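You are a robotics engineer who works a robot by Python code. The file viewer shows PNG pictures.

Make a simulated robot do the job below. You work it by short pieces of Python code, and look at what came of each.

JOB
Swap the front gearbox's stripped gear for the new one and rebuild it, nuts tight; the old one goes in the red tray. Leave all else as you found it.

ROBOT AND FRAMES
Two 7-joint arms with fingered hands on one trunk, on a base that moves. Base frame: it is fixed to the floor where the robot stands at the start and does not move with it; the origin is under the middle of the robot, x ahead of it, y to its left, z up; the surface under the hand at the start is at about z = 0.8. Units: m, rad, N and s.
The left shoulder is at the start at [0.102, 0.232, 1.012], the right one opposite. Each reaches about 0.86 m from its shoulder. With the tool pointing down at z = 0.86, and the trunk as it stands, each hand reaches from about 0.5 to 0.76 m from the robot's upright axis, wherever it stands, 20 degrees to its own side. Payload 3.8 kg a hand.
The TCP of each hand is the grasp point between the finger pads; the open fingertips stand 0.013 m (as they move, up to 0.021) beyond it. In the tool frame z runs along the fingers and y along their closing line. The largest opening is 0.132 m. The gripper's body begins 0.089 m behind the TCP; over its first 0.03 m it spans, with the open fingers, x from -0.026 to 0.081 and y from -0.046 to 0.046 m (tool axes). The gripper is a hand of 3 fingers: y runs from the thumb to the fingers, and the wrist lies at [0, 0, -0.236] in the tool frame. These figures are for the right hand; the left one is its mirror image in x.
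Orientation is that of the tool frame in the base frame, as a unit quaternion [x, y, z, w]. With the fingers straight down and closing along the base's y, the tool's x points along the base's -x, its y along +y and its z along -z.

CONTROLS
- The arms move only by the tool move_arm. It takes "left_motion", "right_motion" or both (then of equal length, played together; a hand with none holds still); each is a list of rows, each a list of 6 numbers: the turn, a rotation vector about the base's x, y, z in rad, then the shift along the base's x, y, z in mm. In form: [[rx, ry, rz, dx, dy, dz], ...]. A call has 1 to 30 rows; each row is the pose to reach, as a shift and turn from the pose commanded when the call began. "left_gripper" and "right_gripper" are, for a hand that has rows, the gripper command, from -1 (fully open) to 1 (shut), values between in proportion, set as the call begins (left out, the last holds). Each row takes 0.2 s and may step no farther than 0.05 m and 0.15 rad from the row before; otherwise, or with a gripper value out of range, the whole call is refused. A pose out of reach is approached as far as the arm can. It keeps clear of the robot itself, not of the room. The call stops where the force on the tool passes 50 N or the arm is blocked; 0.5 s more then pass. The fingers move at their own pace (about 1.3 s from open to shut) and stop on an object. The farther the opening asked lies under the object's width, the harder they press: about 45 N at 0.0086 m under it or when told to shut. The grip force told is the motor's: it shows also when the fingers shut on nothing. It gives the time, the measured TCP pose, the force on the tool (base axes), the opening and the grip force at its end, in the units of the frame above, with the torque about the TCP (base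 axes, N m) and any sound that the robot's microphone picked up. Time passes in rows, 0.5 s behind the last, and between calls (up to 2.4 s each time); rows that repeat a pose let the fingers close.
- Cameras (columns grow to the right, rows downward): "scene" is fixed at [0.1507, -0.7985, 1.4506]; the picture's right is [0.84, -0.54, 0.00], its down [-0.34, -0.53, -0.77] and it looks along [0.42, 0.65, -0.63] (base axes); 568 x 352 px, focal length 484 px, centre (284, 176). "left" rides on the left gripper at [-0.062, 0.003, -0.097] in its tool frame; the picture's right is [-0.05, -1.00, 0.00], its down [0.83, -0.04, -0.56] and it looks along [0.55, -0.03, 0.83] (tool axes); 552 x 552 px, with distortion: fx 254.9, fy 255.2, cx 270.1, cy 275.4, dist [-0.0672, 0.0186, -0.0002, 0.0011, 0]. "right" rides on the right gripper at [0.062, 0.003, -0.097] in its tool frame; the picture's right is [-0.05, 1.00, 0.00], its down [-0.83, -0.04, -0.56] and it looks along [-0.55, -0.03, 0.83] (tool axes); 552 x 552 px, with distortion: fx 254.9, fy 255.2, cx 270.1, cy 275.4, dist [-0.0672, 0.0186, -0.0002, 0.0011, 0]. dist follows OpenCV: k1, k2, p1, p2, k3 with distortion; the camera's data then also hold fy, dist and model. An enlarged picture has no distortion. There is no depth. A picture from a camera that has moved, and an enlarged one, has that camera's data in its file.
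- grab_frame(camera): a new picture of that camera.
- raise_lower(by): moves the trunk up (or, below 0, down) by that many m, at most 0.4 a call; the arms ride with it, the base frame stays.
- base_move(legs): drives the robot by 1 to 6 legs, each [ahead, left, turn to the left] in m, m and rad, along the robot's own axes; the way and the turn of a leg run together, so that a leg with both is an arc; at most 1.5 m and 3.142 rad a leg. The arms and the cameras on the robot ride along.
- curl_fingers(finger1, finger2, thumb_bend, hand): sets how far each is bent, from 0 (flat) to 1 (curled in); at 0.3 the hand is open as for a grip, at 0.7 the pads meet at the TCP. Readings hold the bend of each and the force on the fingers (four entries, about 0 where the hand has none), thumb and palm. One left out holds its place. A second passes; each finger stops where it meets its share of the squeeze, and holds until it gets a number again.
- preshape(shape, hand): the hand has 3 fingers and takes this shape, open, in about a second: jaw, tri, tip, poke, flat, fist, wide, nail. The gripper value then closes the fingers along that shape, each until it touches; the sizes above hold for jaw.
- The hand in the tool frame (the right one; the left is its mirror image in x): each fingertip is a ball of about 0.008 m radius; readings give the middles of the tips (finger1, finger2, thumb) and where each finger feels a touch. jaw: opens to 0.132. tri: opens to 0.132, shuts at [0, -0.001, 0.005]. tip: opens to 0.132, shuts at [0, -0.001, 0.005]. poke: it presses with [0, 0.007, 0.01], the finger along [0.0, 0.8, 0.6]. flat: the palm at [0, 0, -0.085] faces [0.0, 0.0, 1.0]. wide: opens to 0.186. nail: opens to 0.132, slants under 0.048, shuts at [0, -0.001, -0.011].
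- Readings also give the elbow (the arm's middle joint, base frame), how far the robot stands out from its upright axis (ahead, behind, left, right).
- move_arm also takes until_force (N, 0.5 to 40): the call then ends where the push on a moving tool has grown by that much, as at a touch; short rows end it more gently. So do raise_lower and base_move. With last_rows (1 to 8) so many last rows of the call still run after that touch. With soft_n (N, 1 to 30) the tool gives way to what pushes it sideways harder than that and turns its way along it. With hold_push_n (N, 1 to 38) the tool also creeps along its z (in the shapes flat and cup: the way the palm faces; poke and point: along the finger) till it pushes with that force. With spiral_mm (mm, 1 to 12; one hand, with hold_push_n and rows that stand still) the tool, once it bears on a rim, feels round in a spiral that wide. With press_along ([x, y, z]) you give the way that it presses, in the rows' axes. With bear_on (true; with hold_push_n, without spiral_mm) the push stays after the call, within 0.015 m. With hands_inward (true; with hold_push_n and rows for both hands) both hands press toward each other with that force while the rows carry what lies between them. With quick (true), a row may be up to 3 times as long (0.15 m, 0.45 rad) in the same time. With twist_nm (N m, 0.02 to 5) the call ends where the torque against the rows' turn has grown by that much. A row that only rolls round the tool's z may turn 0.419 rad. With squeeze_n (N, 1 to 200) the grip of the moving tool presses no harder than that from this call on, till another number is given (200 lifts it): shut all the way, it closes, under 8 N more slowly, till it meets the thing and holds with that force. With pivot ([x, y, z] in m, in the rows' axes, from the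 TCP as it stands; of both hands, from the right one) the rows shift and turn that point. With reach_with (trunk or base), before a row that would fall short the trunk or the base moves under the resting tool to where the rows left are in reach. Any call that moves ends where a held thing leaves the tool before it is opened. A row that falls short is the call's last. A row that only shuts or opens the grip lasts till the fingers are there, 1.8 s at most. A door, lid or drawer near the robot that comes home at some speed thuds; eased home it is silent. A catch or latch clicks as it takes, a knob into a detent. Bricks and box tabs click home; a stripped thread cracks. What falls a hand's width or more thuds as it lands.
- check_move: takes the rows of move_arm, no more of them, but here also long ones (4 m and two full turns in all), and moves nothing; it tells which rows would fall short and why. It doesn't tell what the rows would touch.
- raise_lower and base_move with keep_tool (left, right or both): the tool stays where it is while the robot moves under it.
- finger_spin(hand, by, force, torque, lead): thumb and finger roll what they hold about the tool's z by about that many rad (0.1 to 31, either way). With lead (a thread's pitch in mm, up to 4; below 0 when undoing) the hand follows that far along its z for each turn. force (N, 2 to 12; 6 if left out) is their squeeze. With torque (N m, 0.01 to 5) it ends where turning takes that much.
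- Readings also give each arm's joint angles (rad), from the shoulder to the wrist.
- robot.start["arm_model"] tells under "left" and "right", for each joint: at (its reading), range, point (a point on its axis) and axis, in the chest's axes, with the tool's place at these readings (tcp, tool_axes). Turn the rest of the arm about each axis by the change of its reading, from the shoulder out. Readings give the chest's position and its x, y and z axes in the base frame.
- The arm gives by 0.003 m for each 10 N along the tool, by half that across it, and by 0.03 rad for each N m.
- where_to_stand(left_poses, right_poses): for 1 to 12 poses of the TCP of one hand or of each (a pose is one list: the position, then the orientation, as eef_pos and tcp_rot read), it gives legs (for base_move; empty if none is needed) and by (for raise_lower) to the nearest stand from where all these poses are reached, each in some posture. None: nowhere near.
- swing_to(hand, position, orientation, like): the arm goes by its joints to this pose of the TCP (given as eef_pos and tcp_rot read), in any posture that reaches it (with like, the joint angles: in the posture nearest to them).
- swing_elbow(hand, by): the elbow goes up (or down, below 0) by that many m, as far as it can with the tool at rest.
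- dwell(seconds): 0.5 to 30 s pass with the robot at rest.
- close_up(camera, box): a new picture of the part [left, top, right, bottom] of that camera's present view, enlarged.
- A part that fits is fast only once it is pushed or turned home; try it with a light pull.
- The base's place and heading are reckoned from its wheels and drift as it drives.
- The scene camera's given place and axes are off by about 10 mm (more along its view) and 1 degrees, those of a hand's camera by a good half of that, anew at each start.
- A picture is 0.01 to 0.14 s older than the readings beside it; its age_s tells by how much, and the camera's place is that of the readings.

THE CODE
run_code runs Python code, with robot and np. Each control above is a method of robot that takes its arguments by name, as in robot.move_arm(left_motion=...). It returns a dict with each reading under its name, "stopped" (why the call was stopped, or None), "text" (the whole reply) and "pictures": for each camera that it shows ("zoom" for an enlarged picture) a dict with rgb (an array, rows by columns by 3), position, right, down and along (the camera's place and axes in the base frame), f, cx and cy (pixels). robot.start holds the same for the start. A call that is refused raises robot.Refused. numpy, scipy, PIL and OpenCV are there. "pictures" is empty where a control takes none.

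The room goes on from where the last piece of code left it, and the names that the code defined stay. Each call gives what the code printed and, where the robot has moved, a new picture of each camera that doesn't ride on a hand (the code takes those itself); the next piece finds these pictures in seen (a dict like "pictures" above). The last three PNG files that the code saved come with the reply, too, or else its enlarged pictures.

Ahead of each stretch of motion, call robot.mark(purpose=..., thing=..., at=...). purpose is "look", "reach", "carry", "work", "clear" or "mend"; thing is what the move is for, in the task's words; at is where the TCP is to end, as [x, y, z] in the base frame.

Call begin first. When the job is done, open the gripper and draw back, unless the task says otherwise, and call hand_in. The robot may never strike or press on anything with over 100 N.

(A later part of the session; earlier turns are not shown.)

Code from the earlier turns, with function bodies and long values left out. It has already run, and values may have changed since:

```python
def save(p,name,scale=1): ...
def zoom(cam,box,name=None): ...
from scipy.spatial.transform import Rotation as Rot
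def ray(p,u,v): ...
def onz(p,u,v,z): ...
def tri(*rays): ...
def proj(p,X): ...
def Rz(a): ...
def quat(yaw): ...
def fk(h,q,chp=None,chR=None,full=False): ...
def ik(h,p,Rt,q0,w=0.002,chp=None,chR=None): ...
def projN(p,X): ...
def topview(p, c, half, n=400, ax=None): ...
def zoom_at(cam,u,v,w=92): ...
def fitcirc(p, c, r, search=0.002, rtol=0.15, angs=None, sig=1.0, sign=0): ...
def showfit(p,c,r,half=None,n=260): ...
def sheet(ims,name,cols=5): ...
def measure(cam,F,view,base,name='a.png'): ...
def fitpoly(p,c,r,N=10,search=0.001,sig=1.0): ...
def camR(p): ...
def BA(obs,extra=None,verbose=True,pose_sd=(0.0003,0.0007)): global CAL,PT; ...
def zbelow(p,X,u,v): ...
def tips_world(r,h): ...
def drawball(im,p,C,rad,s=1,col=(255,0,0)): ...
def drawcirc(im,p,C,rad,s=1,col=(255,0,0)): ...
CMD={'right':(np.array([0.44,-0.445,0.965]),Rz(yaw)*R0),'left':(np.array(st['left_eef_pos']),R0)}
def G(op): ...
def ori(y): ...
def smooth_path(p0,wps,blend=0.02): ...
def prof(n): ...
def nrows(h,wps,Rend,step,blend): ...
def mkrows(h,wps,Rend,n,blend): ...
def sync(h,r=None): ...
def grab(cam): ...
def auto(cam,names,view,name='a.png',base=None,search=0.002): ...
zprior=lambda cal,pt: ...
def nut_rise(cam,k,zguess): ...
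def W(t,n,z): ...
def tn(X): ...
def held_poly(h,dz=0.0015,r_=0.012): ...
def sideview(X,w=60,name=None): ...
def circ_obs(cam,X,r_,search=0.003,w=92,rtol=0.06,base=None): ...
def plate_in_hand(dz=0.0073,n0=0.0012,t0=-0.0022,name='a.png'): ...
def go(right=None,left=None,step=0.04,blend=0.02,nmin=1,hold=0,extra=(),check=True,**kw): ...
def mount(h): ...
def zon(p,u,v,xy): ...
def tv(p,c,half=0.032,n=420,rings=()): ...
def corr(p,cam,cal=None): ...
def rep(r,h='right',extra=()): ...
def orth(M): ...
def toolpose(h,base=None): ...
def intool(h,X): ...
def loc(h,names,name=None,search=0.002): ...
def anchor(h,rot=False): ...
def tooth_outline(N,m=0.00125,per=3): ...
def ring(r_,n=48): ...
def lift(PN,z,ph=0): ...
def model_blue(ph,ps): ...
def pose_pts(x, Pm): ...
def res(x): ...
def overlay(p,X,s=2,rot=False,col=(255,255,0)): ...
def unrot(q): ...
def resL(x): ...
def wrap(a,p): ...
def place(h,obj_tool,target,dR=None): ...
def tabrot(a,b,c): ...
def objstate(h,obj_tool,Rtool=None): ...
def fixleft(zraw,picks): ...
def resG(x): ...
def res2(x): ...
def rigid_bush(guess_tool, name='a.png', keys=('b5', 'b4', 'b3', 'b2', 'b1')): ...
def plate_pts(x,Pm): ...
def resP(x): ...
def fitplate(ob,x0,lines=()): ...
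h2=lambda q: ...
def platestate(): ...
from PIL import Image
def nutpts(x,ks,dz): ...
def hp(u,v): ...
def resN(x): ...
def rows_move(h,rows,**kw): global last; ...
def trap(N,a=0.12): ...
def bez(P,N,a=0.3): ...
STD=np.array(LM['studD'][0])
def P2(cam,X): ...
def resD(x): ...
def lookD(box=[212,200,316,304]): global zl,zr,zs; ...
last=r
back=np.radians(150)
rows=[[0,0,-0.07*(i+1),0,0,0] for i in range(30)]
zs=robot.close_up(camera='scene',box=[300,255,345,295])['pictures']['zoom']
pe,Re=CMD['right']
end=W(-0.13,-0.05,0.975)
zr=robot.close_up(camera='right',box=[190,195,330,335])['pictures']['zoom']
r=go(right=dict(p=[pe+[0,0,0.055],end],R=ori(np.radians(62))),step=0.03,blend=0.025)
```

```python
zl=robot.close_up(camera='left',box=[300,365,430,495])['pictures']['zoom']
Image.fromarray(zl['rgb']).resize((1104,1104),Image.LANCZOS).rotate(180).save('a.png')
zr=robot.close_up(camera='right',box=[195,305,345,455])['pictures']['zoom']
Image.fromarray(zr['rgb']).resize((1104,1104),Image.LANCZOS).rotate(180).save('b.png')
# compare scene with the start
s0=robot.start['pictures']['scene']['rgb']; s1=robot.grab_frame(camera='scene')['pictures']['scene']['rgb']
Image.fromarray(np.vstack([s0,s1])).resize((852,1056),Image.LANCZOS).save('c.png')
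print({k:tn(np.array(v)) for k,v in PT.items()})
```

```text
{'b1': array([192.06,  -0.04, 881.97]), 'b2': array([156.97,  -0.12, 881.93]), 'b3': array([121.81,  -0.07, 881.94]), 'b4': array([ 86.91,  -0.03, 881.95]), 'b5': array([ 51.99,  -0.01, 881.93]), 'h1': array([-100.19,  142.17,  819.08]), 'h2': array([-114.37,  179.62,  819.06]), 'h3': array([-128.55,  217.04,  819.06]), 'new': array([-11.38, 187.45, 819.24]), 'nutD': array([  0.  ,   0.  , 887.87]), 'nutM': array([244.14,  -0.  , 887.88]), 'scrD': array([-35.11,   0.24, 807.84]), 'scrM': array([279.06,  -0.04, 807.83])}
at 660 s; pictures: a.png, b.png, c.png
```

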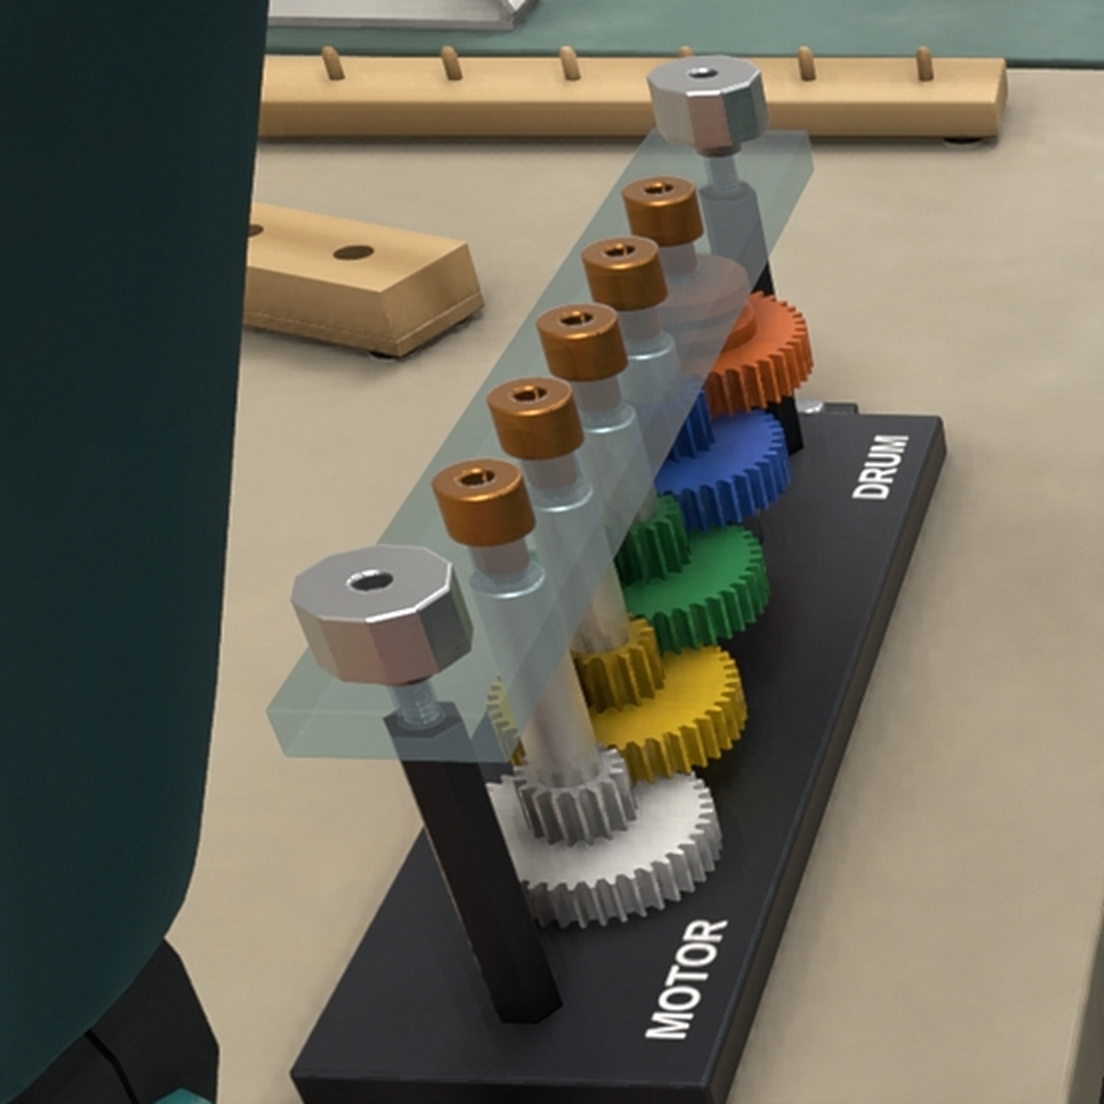

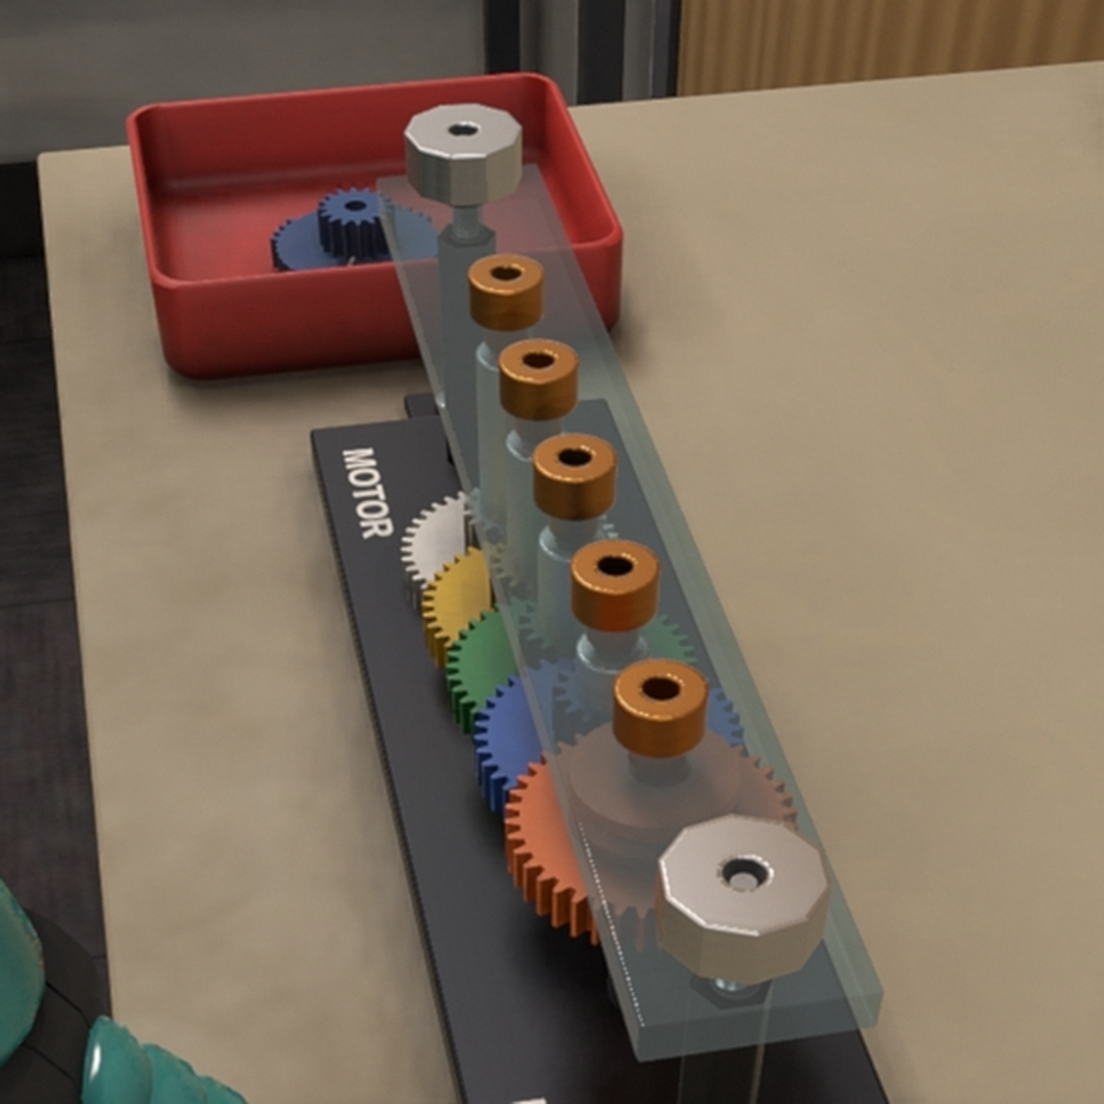

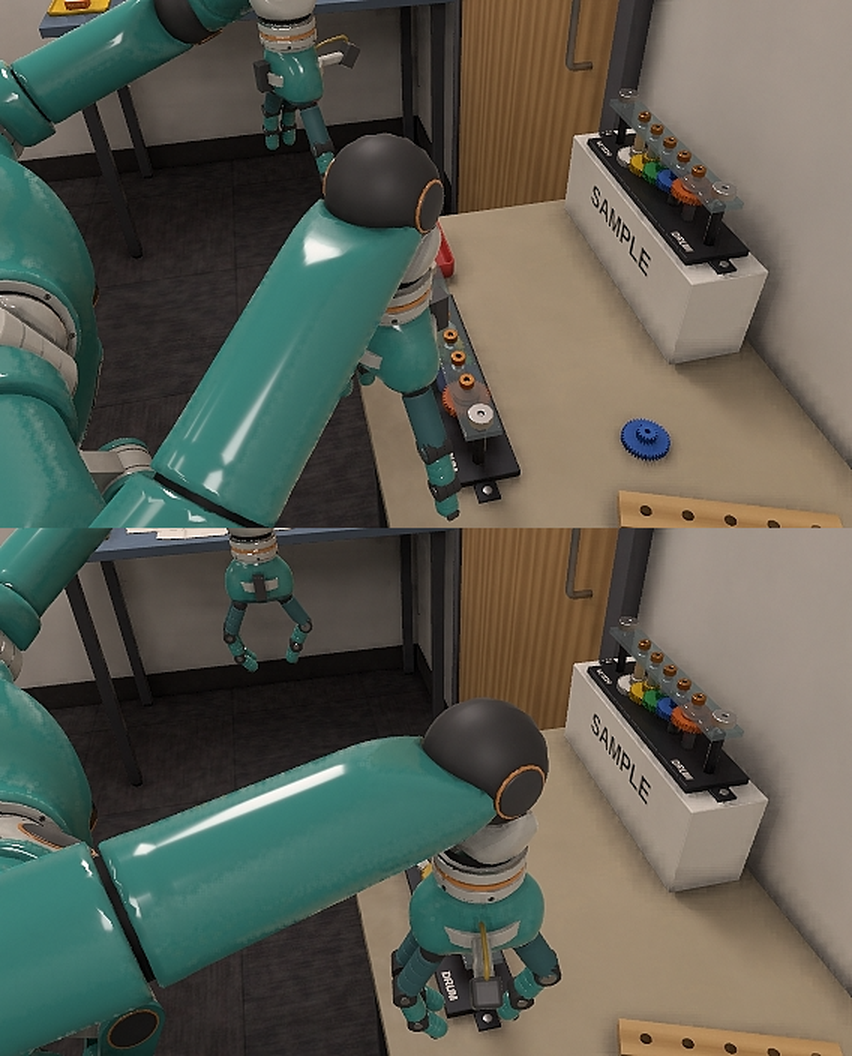

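```python
cL=corr(zl,'left'); cR=corr(zr,'right')
pk={'nutM':((370,580),(462,130)),'b1':((477,478),(506,273)),'b2':((528,394),(538,360)),'b3':((576,319),(575,457)),'b4':((618,251),(615,565)),'b5':((657,188),(660,688)),'nutD':((703,73),(745,876))}
un=lambda u,v: hp(1103-u,1103-v)
for k,(a_,b_) in pk.items():
    X=tri(ray(cL,*un(*a_)),ray(cR,*un(*b_)))[0]
    print(k,tn(X),'minus start',np.round(tn(X)-tn(np.array(PT[k])),2))
```

```text
nutM [244.71  -1.   887.88] minus start [ 0.57 -1.    0.  ]
b1 [192.55  -1.11 881.78] minus start [ 0.49 -1.07 -0.19]
b2 [157.62  -1.04 881.82] minus start [ 0.65 -0.92 -0.11]
b3 [122.45  -1.   881.81] minus start [ 0.64 -0.93 -0.13]
b4 [ 87.7   -0.99 881.85] minus start [ 0.79 -0.96 -0.1 ]
b5 [ 52.59  -1.08 881.98] minus start [ 0.6  -1.07  0.05]
nutD [  0.05  -1.07 887.8 ] minus start [ 0.05 -1.07 -0.07]
at 660 s; pictures: none, as the robot has not moved
```

Request:
hand_in()

```text
Handed in.
```

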